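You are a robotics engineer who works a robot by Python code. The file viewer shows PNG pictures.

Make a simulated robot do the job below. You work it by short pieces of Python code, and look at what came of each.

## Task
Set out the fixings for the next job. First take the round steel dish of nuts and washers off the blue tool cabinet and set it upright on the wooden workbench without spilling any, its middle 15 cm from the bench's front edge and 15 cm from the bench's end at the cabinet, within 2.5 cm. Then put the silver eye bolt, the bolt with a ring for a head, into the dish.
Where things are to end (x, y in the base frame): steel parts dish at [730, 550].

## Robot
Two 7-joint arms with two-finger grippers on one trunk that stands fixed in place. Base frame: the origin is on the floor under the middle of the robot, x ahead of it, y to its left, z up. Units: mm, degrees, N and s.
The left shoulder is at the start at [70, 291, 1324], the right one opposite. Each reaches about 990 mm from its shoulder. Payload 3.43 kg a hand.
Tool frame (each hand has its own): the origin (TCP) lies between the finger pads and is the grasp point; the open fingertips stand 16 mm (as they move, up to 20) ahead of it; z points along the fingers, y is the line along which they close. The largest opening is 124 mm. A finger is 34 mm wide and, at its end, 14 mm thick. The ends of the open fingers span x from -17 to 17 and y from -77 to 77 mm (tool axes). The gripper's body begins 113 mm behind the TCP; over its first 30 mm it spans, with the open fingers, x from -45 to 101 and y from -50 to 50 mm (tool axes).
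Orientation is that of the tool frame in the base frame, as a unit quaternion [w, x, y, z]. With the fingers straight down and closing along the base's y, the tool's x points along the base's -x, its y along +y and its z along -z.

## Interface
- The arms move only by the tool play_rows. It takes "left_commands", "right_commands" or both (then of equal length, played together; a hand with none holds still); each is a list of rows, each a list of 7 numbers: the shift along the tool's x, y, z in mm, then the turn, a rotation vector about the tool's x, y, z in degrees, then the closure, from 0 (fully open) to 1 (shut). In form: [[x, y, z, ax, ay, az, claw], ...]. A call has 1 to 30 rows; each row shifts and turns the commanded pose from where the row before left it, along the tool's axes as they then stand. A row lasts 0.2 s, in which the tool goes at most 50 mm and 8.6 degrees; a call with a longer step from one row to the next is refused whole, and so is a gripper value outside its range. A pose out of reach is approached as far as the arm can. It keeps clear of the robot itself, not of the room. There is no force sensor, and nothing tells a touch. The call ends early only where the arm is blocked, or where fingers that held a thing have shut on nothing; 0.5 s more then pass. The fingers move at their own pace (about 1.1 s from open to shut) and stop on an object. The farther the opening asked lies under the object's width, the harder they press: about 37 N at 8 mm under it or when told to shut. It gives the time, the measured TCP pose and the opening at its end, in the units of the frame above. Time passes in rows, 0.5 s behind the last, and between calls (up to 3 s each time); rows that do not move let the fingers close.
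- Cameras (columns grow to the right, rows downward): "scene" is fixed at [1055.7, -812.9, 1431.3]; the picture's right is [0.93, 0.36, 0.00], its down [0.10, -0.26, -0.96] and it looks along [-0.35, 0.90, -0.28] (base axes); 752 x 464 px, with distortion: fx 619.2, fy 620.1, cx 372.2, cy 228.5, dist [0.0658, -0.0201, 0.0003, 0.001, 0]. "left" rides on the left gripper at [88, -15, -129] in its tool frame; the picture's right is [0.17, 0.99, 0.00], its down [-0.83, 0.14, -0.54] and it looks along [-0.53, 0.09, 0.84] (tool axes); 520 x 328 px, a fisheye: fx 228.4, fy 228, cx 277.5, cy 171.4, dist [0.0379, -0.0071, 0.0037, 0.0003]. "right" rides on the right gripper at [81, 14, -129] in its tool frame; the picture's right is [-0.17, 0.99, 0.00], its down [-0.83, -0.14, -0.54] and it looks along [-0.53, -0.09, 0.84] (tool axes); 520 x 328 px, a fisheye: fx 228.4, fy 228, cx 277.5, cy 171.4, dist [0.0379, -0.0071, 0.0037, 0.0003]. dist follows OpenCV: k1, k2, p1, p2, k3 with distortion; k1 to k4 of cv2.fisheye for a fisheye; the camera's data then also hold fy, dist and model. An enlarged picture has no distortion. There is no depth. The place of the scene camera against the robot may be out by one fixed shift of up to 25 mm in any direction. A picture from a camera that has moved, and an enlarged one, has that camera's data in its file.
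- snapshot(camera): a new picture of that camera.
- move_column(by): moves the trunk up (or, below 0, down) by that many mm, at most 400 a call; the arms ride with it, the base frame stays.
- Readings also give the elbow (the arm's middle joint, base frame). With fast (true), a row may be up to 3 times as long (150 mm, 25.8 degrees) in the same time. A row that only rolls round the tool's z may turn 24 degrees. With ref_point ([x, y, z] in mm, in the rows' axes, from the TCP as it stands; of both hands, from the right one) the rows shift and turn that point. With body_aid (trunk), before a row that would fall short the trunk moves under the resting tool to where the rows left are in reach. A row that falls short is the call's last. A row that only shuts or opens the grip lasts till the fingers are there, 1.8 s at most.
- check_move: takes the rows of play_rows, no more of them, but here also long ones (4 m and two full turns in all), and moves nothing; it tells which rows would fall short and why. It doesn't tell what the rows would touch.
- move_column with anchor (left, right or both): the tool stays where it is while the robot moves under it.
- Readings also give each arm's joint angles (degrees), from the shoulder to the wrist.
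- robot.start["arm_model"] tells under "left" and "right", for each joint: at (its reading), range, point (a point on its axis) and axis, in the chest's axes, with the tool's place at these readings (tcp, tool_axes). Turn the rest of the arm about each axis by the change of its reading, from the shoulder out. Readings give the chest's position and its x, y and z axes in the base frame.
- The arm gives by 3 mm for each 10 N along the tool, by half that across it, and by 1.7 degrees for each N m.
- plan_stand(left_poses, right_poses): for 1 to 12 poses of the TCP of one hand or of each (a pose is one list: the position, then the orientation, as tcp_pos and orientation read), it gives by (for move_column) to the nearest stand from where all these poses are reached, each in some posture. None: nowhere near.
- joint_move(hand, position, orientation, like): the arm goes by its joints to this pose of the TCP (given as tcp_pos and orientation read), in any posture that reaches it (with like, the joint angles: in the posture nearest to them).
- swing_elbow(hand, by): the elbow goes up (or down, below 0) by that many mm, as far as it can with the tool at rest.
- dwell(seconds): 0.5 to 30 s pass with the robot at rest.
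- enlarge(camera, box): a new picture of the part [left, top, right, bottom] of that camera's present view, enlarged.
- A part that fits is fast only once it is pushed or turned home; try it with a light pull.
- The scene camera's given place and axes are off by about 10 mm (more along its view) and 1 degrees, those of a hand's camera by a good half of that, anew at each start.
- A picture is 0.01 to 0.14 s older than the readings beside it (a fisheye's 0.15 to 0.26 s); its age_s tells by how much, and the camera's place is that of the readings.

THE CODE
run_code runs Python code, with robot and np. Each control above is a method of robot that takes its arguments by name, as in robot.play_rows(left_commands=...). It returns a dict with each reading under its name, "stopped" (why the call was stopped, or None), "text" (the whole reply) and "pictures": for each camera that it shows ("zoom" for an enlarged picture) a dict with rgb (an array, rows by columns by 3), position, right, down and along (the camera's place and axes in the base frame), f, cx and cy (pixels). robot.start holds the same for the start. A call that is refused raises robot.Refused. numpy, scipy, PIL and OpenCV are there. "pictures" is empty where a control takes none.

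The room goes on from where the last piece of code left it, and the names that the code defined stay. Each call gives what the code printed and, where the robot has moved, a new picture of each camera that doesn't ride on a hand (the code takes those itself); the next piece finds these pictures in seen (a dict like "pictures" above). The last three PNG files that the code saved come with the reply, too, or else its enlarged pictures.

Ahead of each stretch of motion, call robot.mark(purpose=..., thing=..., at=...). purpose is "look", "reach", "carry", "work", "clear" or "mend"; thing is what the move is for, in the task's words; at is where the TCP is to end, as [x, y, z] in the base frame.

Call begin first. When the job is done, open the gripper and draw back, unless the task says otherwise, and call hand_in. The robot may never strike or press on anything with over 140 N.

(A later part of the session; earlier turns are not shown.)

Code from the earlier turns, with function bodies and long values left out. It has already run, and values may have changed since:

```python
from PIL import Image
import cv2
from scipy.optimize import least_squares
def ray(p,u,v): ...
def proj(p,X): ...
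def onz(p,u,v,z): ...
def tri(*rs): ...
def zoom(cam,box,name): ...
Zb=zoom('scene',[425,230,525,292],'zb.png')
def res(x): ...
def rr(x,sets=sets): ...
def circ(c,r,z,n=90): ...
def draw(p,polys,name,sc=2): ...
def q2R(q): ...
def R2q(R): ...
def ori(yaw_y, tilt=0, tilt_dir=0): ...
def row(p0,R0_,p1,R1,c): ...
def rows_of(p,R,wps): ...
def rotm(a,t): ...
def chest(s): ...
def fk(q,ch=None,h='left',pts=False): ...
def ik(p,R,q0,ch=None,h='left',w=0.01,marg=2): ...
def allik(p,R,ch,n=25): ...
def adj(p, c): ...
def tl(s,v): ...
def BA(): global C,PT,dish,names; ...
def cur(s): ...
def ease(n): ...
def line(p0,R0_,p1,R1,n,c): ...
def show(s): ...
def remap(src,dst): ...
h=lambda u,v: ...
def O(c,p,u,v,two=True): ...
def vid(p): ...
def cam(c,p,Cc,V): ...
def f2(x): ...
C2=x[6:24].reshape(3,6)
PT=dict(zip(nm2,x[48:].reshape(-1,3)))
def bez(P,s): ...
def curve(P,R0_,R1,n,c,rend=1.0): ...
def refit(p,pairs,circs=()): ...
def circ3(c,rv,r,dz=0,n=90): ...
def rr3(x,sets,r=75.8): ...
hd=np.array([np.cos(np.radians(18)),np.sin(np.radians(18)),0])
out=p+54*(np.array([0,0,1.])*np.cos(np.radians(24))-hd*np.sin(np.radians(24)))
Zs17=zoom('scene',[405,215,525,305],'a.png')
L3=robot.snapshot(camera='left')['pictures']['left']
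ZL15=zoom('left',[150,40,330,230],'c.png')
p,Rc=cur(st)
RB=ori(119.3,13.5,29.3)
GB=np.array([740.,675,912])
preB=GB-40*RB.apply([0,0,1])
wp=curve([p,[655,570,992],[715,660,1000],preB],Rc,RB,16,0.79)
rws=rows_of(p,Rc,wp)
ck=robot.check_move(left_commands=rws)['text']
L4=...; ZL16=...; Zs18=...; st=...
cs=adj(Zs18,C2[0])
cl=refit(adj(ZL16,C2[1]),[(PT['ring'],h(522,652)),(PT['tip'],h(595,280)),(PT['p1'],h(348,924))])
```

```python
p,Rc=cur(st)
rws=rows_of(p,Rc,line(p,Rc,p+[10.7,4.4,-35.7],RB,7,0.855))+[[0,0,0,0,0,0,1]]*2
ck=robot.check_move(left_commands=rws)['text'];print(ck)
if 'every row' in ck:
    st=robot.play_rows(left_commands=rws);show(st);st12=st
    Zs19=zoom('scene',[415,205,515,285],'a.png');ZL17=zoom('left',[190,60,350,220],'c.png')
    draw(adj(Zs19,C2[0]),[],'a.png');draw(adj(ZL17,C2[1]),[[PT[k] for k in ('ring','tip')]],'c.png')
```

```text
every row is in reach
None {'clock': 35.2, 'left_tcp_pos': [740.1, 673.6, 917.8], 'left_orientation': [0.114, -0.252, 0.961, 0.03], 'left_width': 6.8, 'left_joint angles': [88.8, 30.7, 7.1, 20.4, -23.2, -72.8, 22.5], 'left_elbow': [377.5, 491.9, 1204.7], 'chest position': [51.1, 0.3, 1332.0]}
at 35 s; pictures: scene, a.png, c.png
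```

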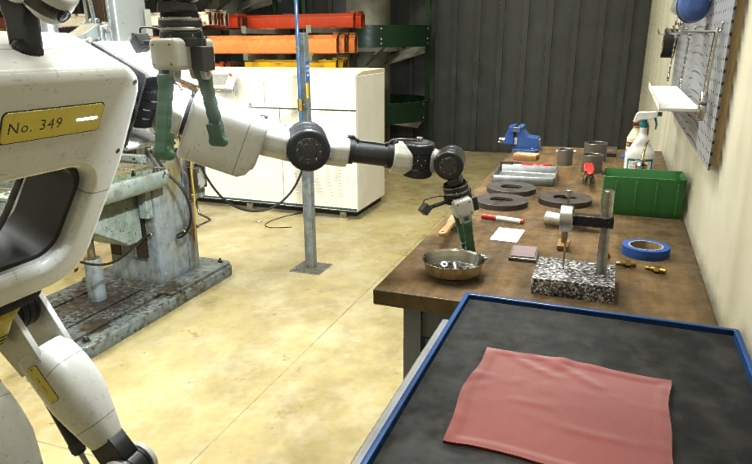

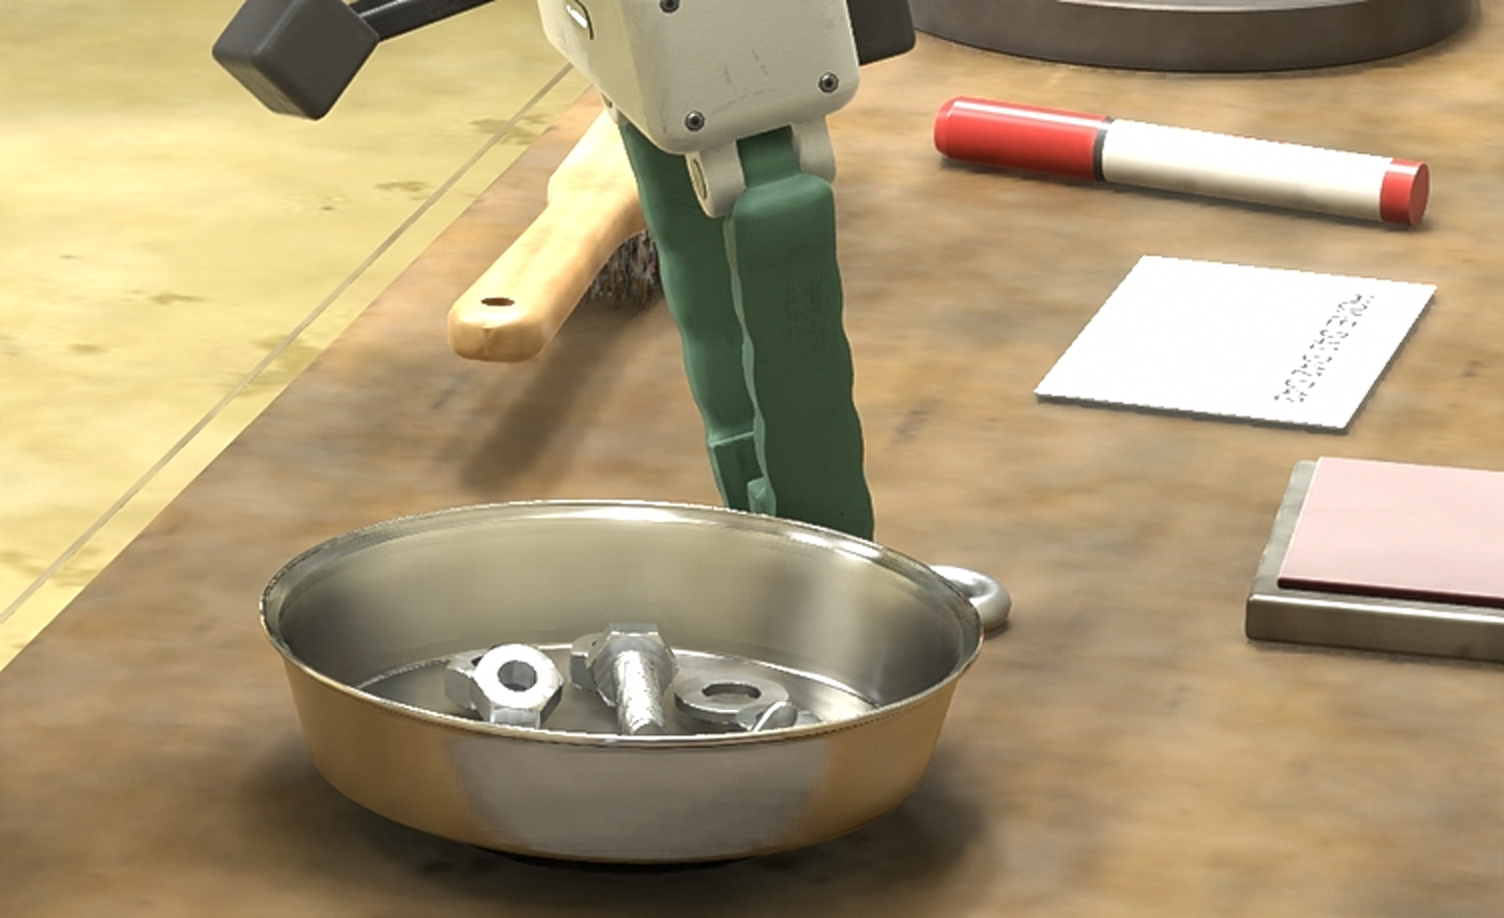

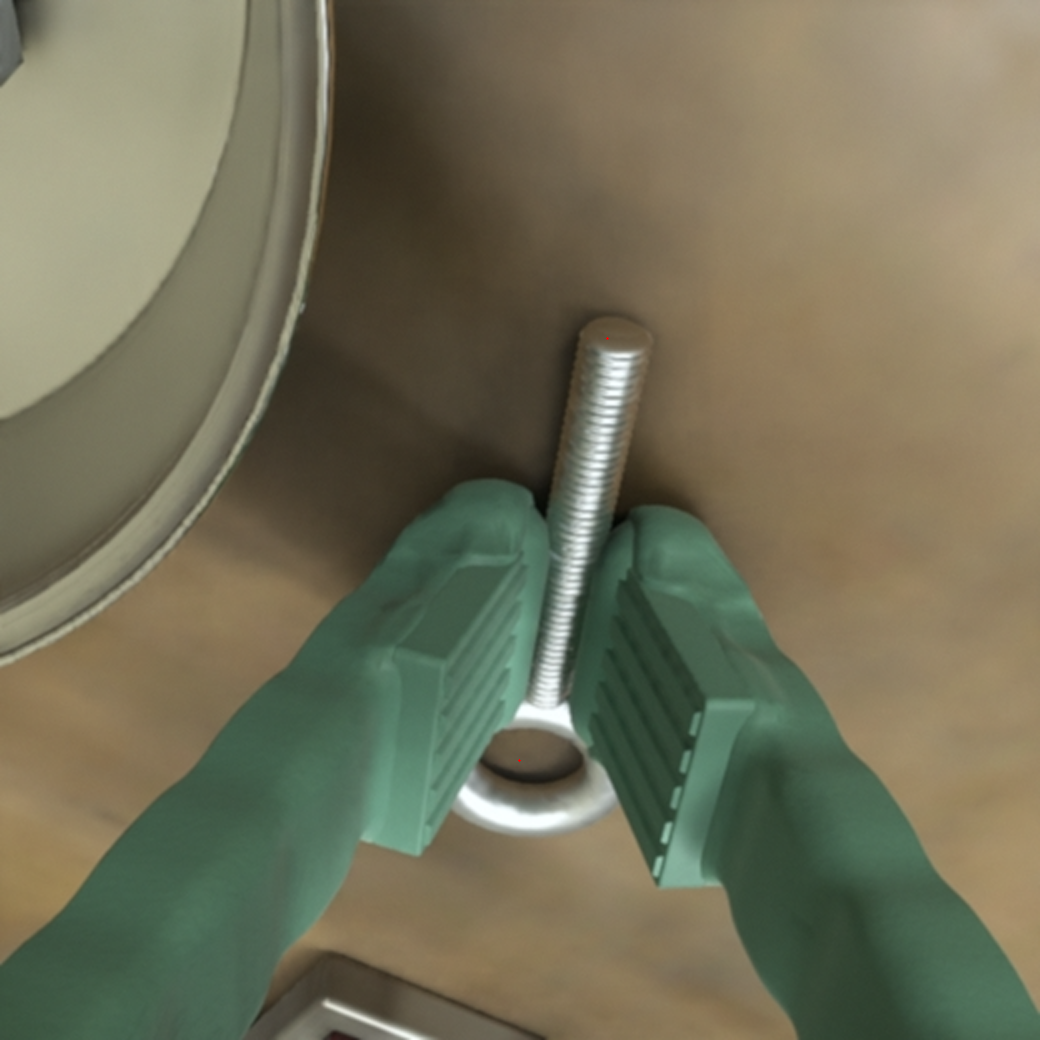

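```python
def ortho(p,c,z,half=90,sc=4):
    g=np.arange(-half,half,1/sc);xx,yy=np.meshgrid(c[0]+g,c[1]-g)
    m=proj(p,np.stack([xx.ravel(),yy.ravel(),np.full(xx.size,z)],1)).reshape(len(g),len(g),2).astype(np.float32)
    im=cv2.remap(p['rgb'],m[...,0],m[...,1],cv2.INTER_CUBIC)
    for a in range(-80,81,20):
        for b in range(-80,81,20): cv2.circle(im,(int((half+a)*sc),int((half+b)*sc)),3 if (a,b)==(0,0) else 1,(255,0,0),-1)
    return im
Image.fromarray(np.hstack([ortho(adj(L4,C2[1]),[730,550],912),ortho(adj(ZL15,C2[1]),[733,551],914)])).save('b.png')
robot.mark(purpose='carry',thing='silver eye bolt',at=[728.,535.,945.])
p,Rc=cur(st)
st=robot.play_rows(left_commands=rows_of(p,Rc,line(p,Rc,p+[-5,-3,24],Rc,5,1)));show(st);st13=st
Zs20=zoom('scene',[415,205,515,285],'a.png');ZL18=zoom('left',[190,60,350,220],'c.png')
Image.fromarray(np.hstack([ZL17['rgb'],ZL18['rgb']])).save('c.png')
```

```text
None {'clock': 36.5, 'left_tcp_pos': [734.0, 670.7, 939.2], 'left_orientation': [0.114, -0.253, 0.96, 0.03], 'left_width': 6.8, 'left_joint angles': [85.8, 30.8, 10.7, 29.0, -29.8, -79.0, 27.9], 'left_elbow': [371.5, 492.5, 1189.6], 'chest position': [51.5, 0.4, 1332.0]}
at 37 s; pictures: scene, b.png, a.png, c.png
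```

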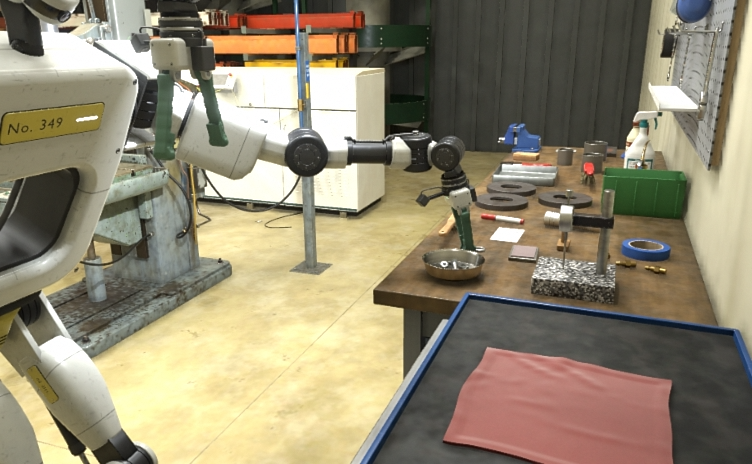

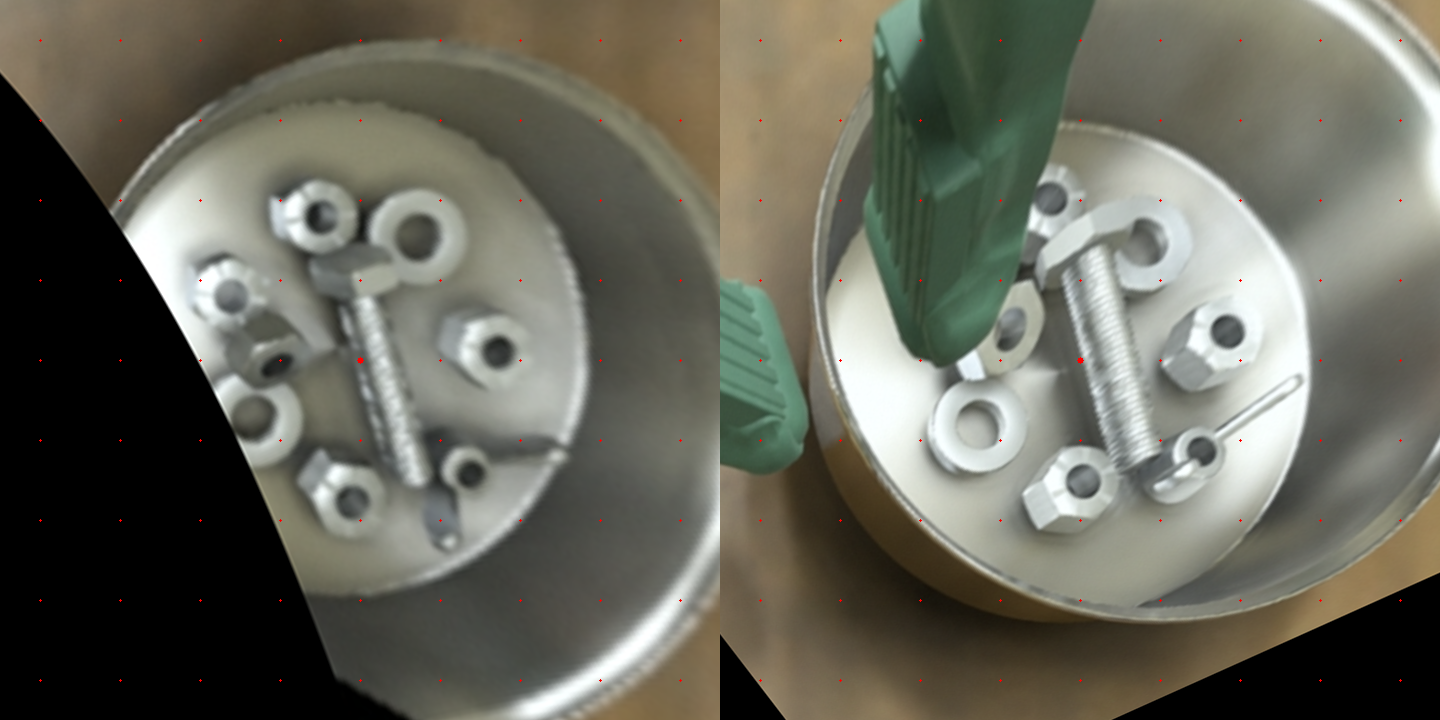

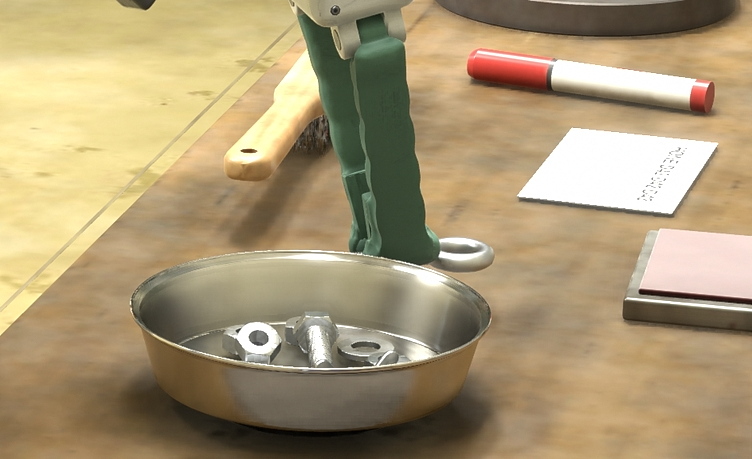

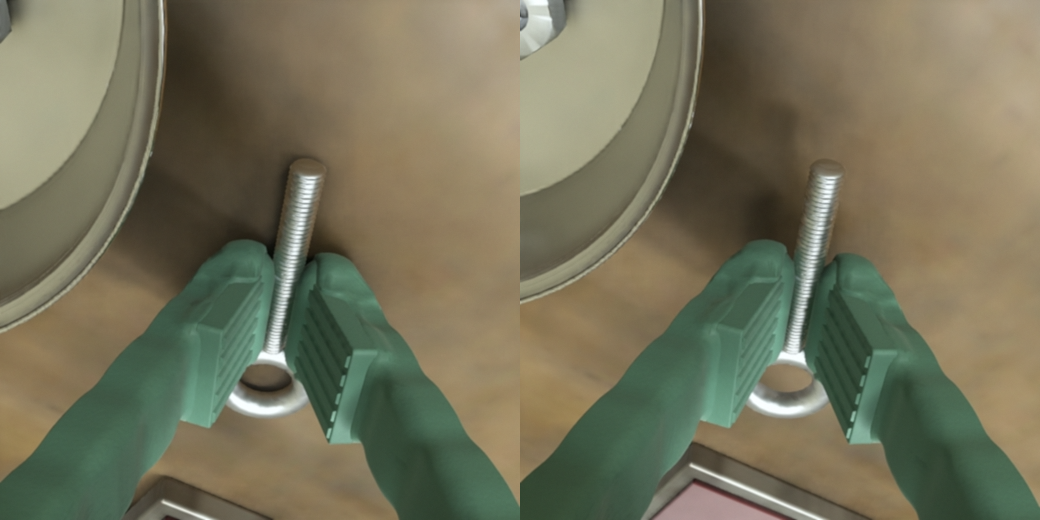

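```python
p,Rc=cur(st)
D=np.array([730.,542,946.5]);RD=ori(117,13.5,27)
rws=rows_of(p,Rc,curve([p,[728,664,1003],[728,548,1008],D],Rc,RD,14,1))
ck=robot.check_move(left_commands=rws)['text'];print(ck)
if 'every row' in ck:
    robot.mark(purpose='carry',thing='silver eye bolt',at=[float(v) for v in D])
    st=robot.play_rows(left_commands=rws);show(st);st14=st
    Zs21=zoom('scene',[410,225,500,288],'a.png');ZL19=zoom('left',[170,40,390,240],'c.png')
    draw(Zs21,[],'a.png');draw(ZL19,[],'c.png')
```

```text
every row is in reach
None {'clock': 39.6, 'left_tcp_pos': [731.8, 540.8, 947.9], 'left_orientation': [0.114, -0.232, 0.966, 0.026], 'left_width': 6.8, 'left_joint angles': [74.4, 17.4, 20.1, 56.8, -42.9, -96.4, 42.8], 'left_elbow': [364.6, 419.2, 1112.9], 'chest position': [51.7, 0.4, 1331.9]}
at 40 s; pictures: scene, a.png, c.png
```

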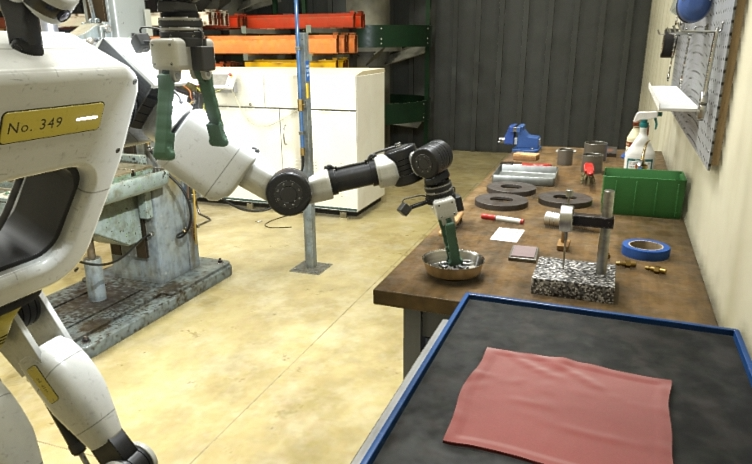

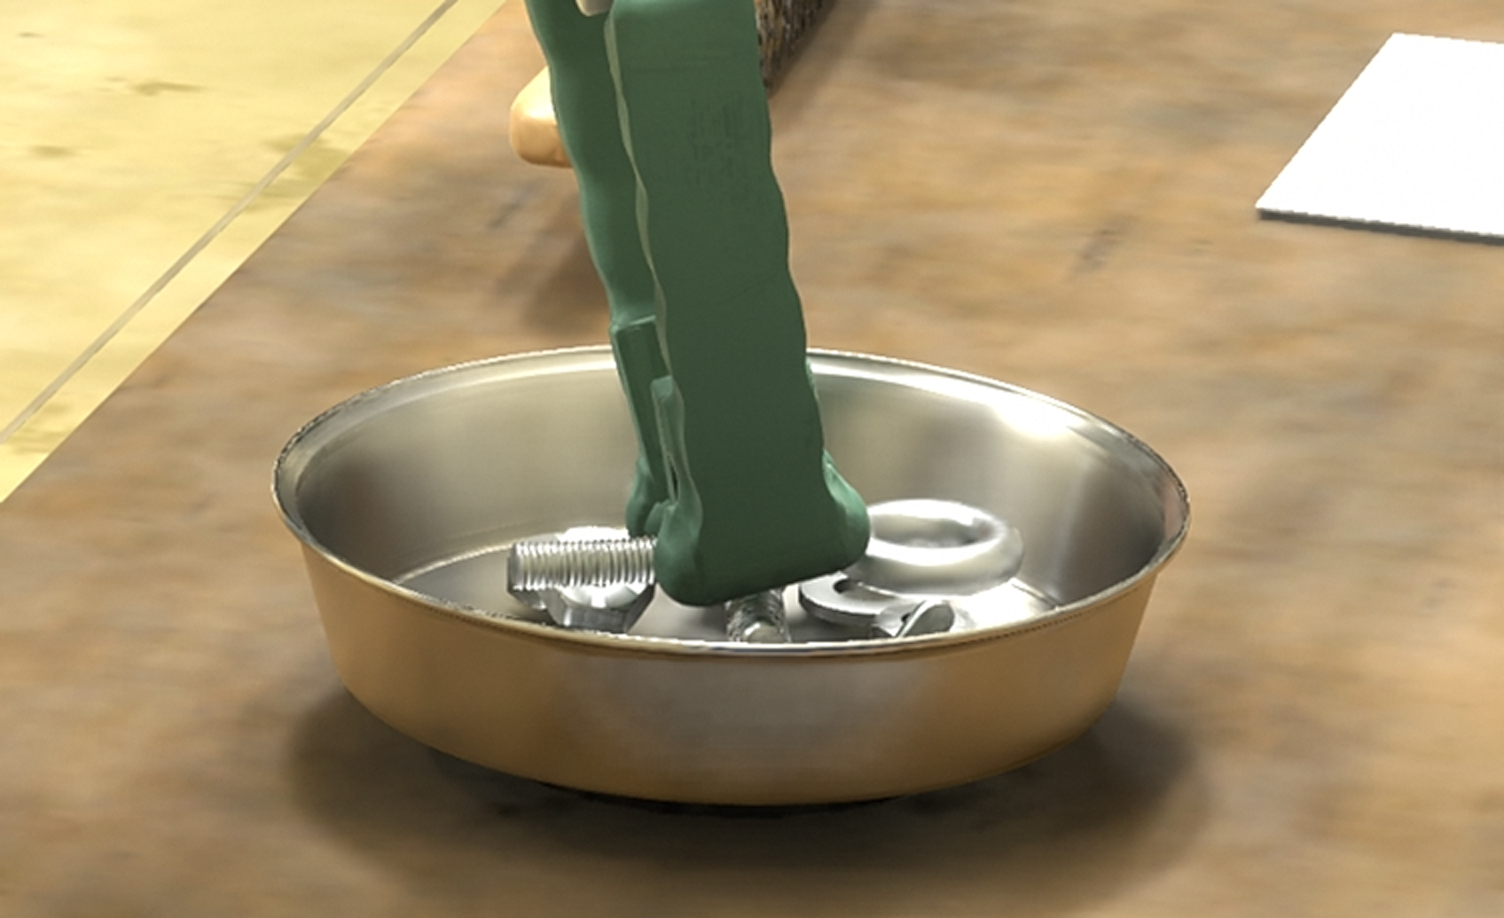

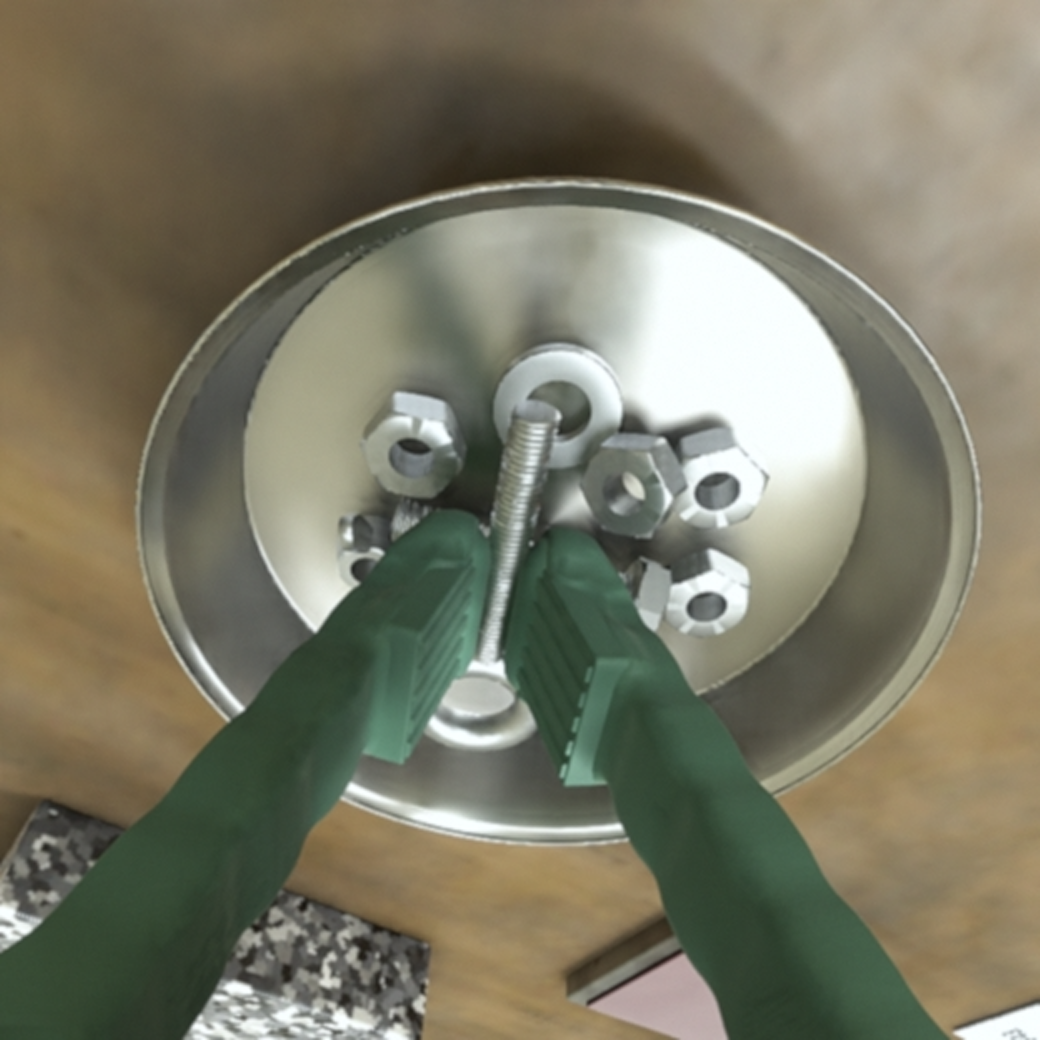

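```python
print(tri(ray(adj(Zs21,C2[0]),*h(935,545)),ray(adj(ZL19,C2[1]),*h(480,697))))
p,Rc=cur(st)
E=p+[-55,-25,145]
cs_=[0.86]*4+[0.0]*7
rws=[[0,0,0,0,0,0,0.86]]+rows_of(p,Rc,curve([p,p+[-10,-5,70],E],Rc,ori(117,24,27),11,cs_))
ck=robot.check_move(left_commands=rws)['text'];print(ck)
if 'every row' in ck:
    robot.mark(purpose='clear',thing='silver eye bolt',at=[float(v) for v in E.round(0)])
    st=robot.play_rows(left_commands=rws);show(st)
    Zs22=zoom('scene',[410,225,500,288],'a.png');L5=robot.snapshot(camera='left')['pictures']['left']
    c=proj(adj(L5,C2[1]),[730,550,925])[0];print(c)
    ZL20=zoom('left',[int(c[0]-85),max(0,int(c[1]-80)),int(c[0]+85),int(c[1]+85)],'c.png')
    draw(adj(Zs22,C2[0]),[circ([730,550],75.8,936.5)],'a.png');draw(ZL20,[],'c.png');draw(adj(L5,C2[1]),[circ([730,550],75.8,937)],'b.png')
```

```text
(array([761.9, 561.3, 926.7]), [0.4, 0.4])
left hand would fall short: row 11, 12 (row 11: the arm would meet the robot's body; short by 8.0 mm and 0.0 degrees; another posture of the arm reaches the last pose; with body_aid the robot looks for a place from which the rows are in reach)
at 40 s; pictures: scene
```

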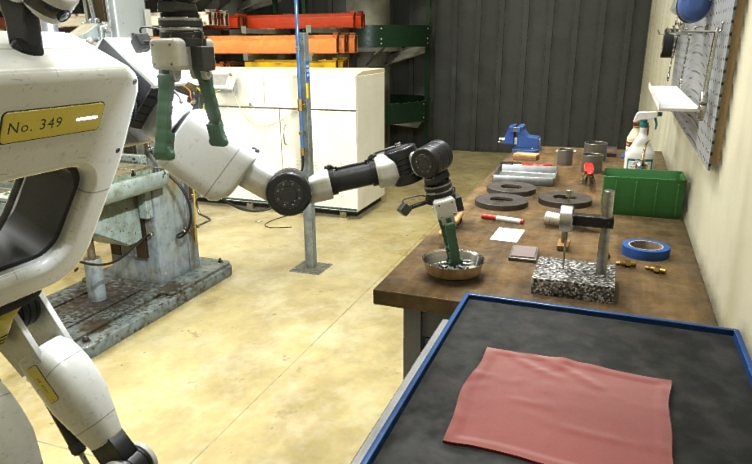

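```python
E=p+[-40,-18,140]
rws=[[0,0,0,0,0,0,0.86]]+rows_of(p,Rc,curve([p,p+[-10,-5,70],E],Rc,ori(117,35,27),11,cs_))
ck=robot.check_move(left_commands=rws)['text'];print(ck)
if 'every row' in ck:
    robot.mark(purpose='clear',thing='silver eye bolt',at=[float(v) for v in E.round(0)])
    st=robot.play_rows(left_commands=rws);show(st)
    Zs22=zoom('scene',[410,225,500,288],'a.png');L5=robot.snapshot(camera='left')['pictures']['left']
    c=proj(adj(L5,C2[1]),[730,550,925])[0];print(c)
    ZL20=zoom('left',[int(c[0]-85),max(0,int(c[1]-80)),int(c[0]+85),int(c[1]+85)],'c.png')
    draw(adj(Zs22,C2[0]),[circ([730,550],75.8,936.5)],'a.png');draw(ZL20,[],'c.png');draw(adj(L5,C2[1]),[circ([730,550],75.8,937)],'b.png')
```

```text
every row is in reach
None {'clock': 42.9, 'left_tcp_pos': [689.9, 524.2, 1089.0], 'left_orientation': [0.294, -0.221, 0.927, 0.07], 'left_width': 124.3, 'left_joint angles': [68.2, 5.5, 31.7, 97.0, -52.1, -107.6, 40.1], 'left_elbow': [350.8, 346.0, 1061.1], 'chest position': [51.9, 0.4, 1331.4]}
[285.24875765  60.32940814]
at 43 s; pictures: scene, a.png, c.png, b.png
```

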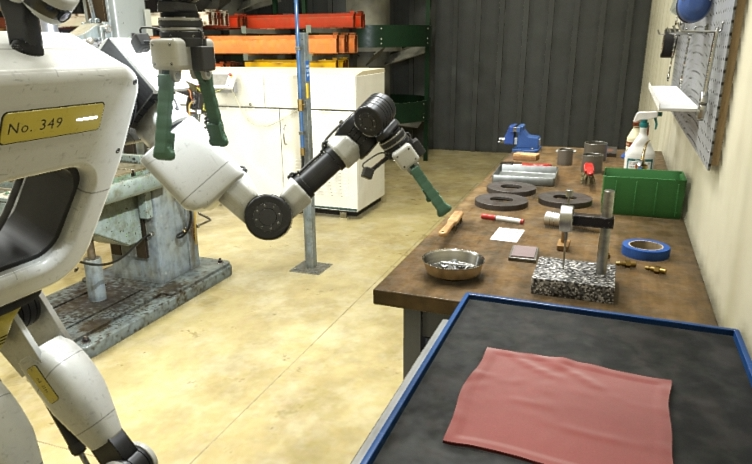

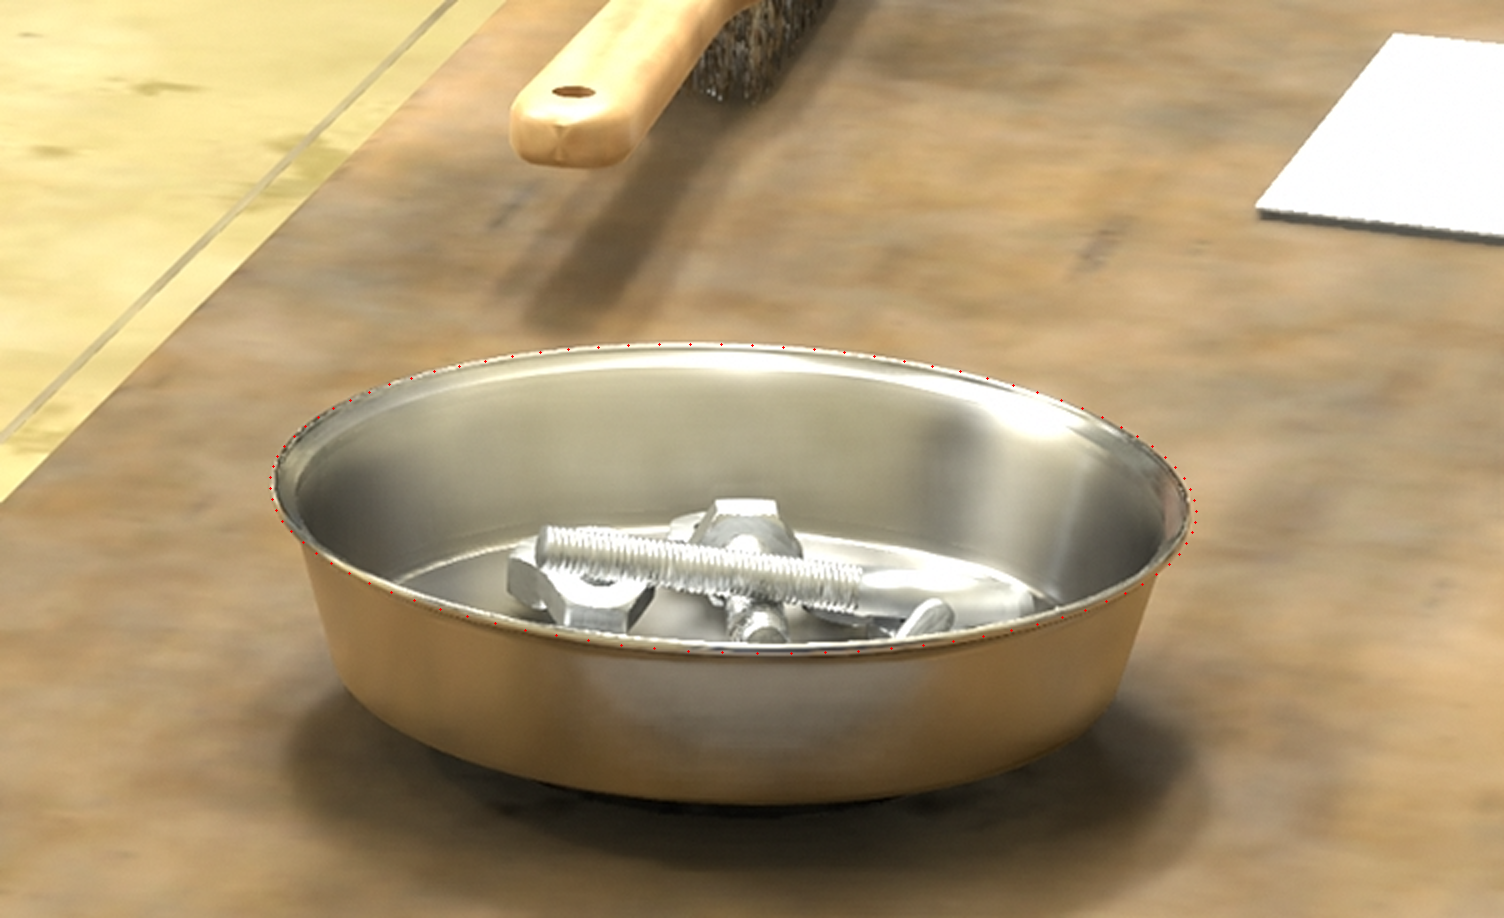

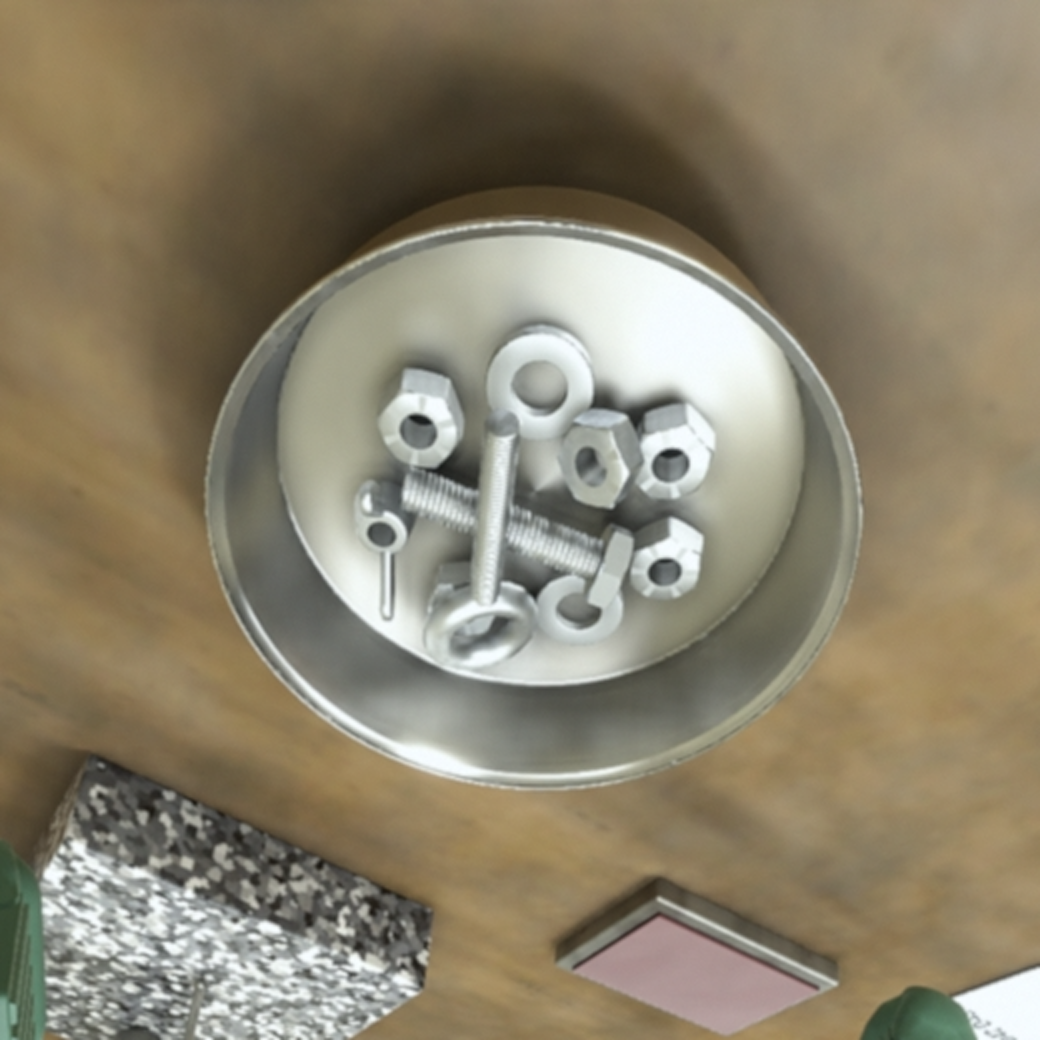

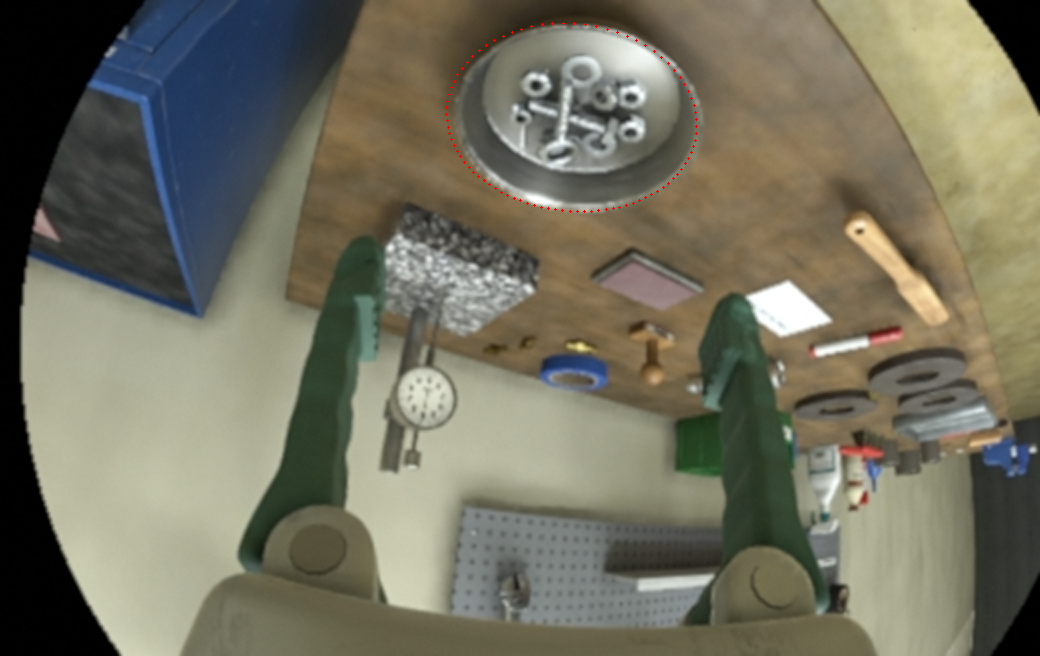

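```python
cl=adj(ZL20,C2[1]);c5=adj(L5,C2[1])
rim=[h(*a) for a in [(205,490),(235,370),(340,268),(530,215),(700,260),(820,375),(863,520),(820,660),(700,757),(550,790),(400,762),(260,655)]]
d=least_squares(lambda y:rr([*y,75.5],[(cl,rim)]),[730,550,936]).x;print(d.round(1))
print('front',[round(d[0]-onz(c5,*h(*a),893)[0],1) for a in [(817,2),(880,90),(935,195)]])
print('end',[round(d[1]-onz(c5,*h(*a),893)[1],1) for a in [(362,4),(325,110),(296,230)]])
```

```text
[727.8 554.7 936.7]
front [np.float64(150.3), np.float64(151.2), np.float64(149.7)]
end [np.float64(152.4), np.float64(152.8), np.float64(152.2)]
at 43 s; pictures: none, as the robot has not moved
```

Request:
hand_in()

```text
Handed in.
```

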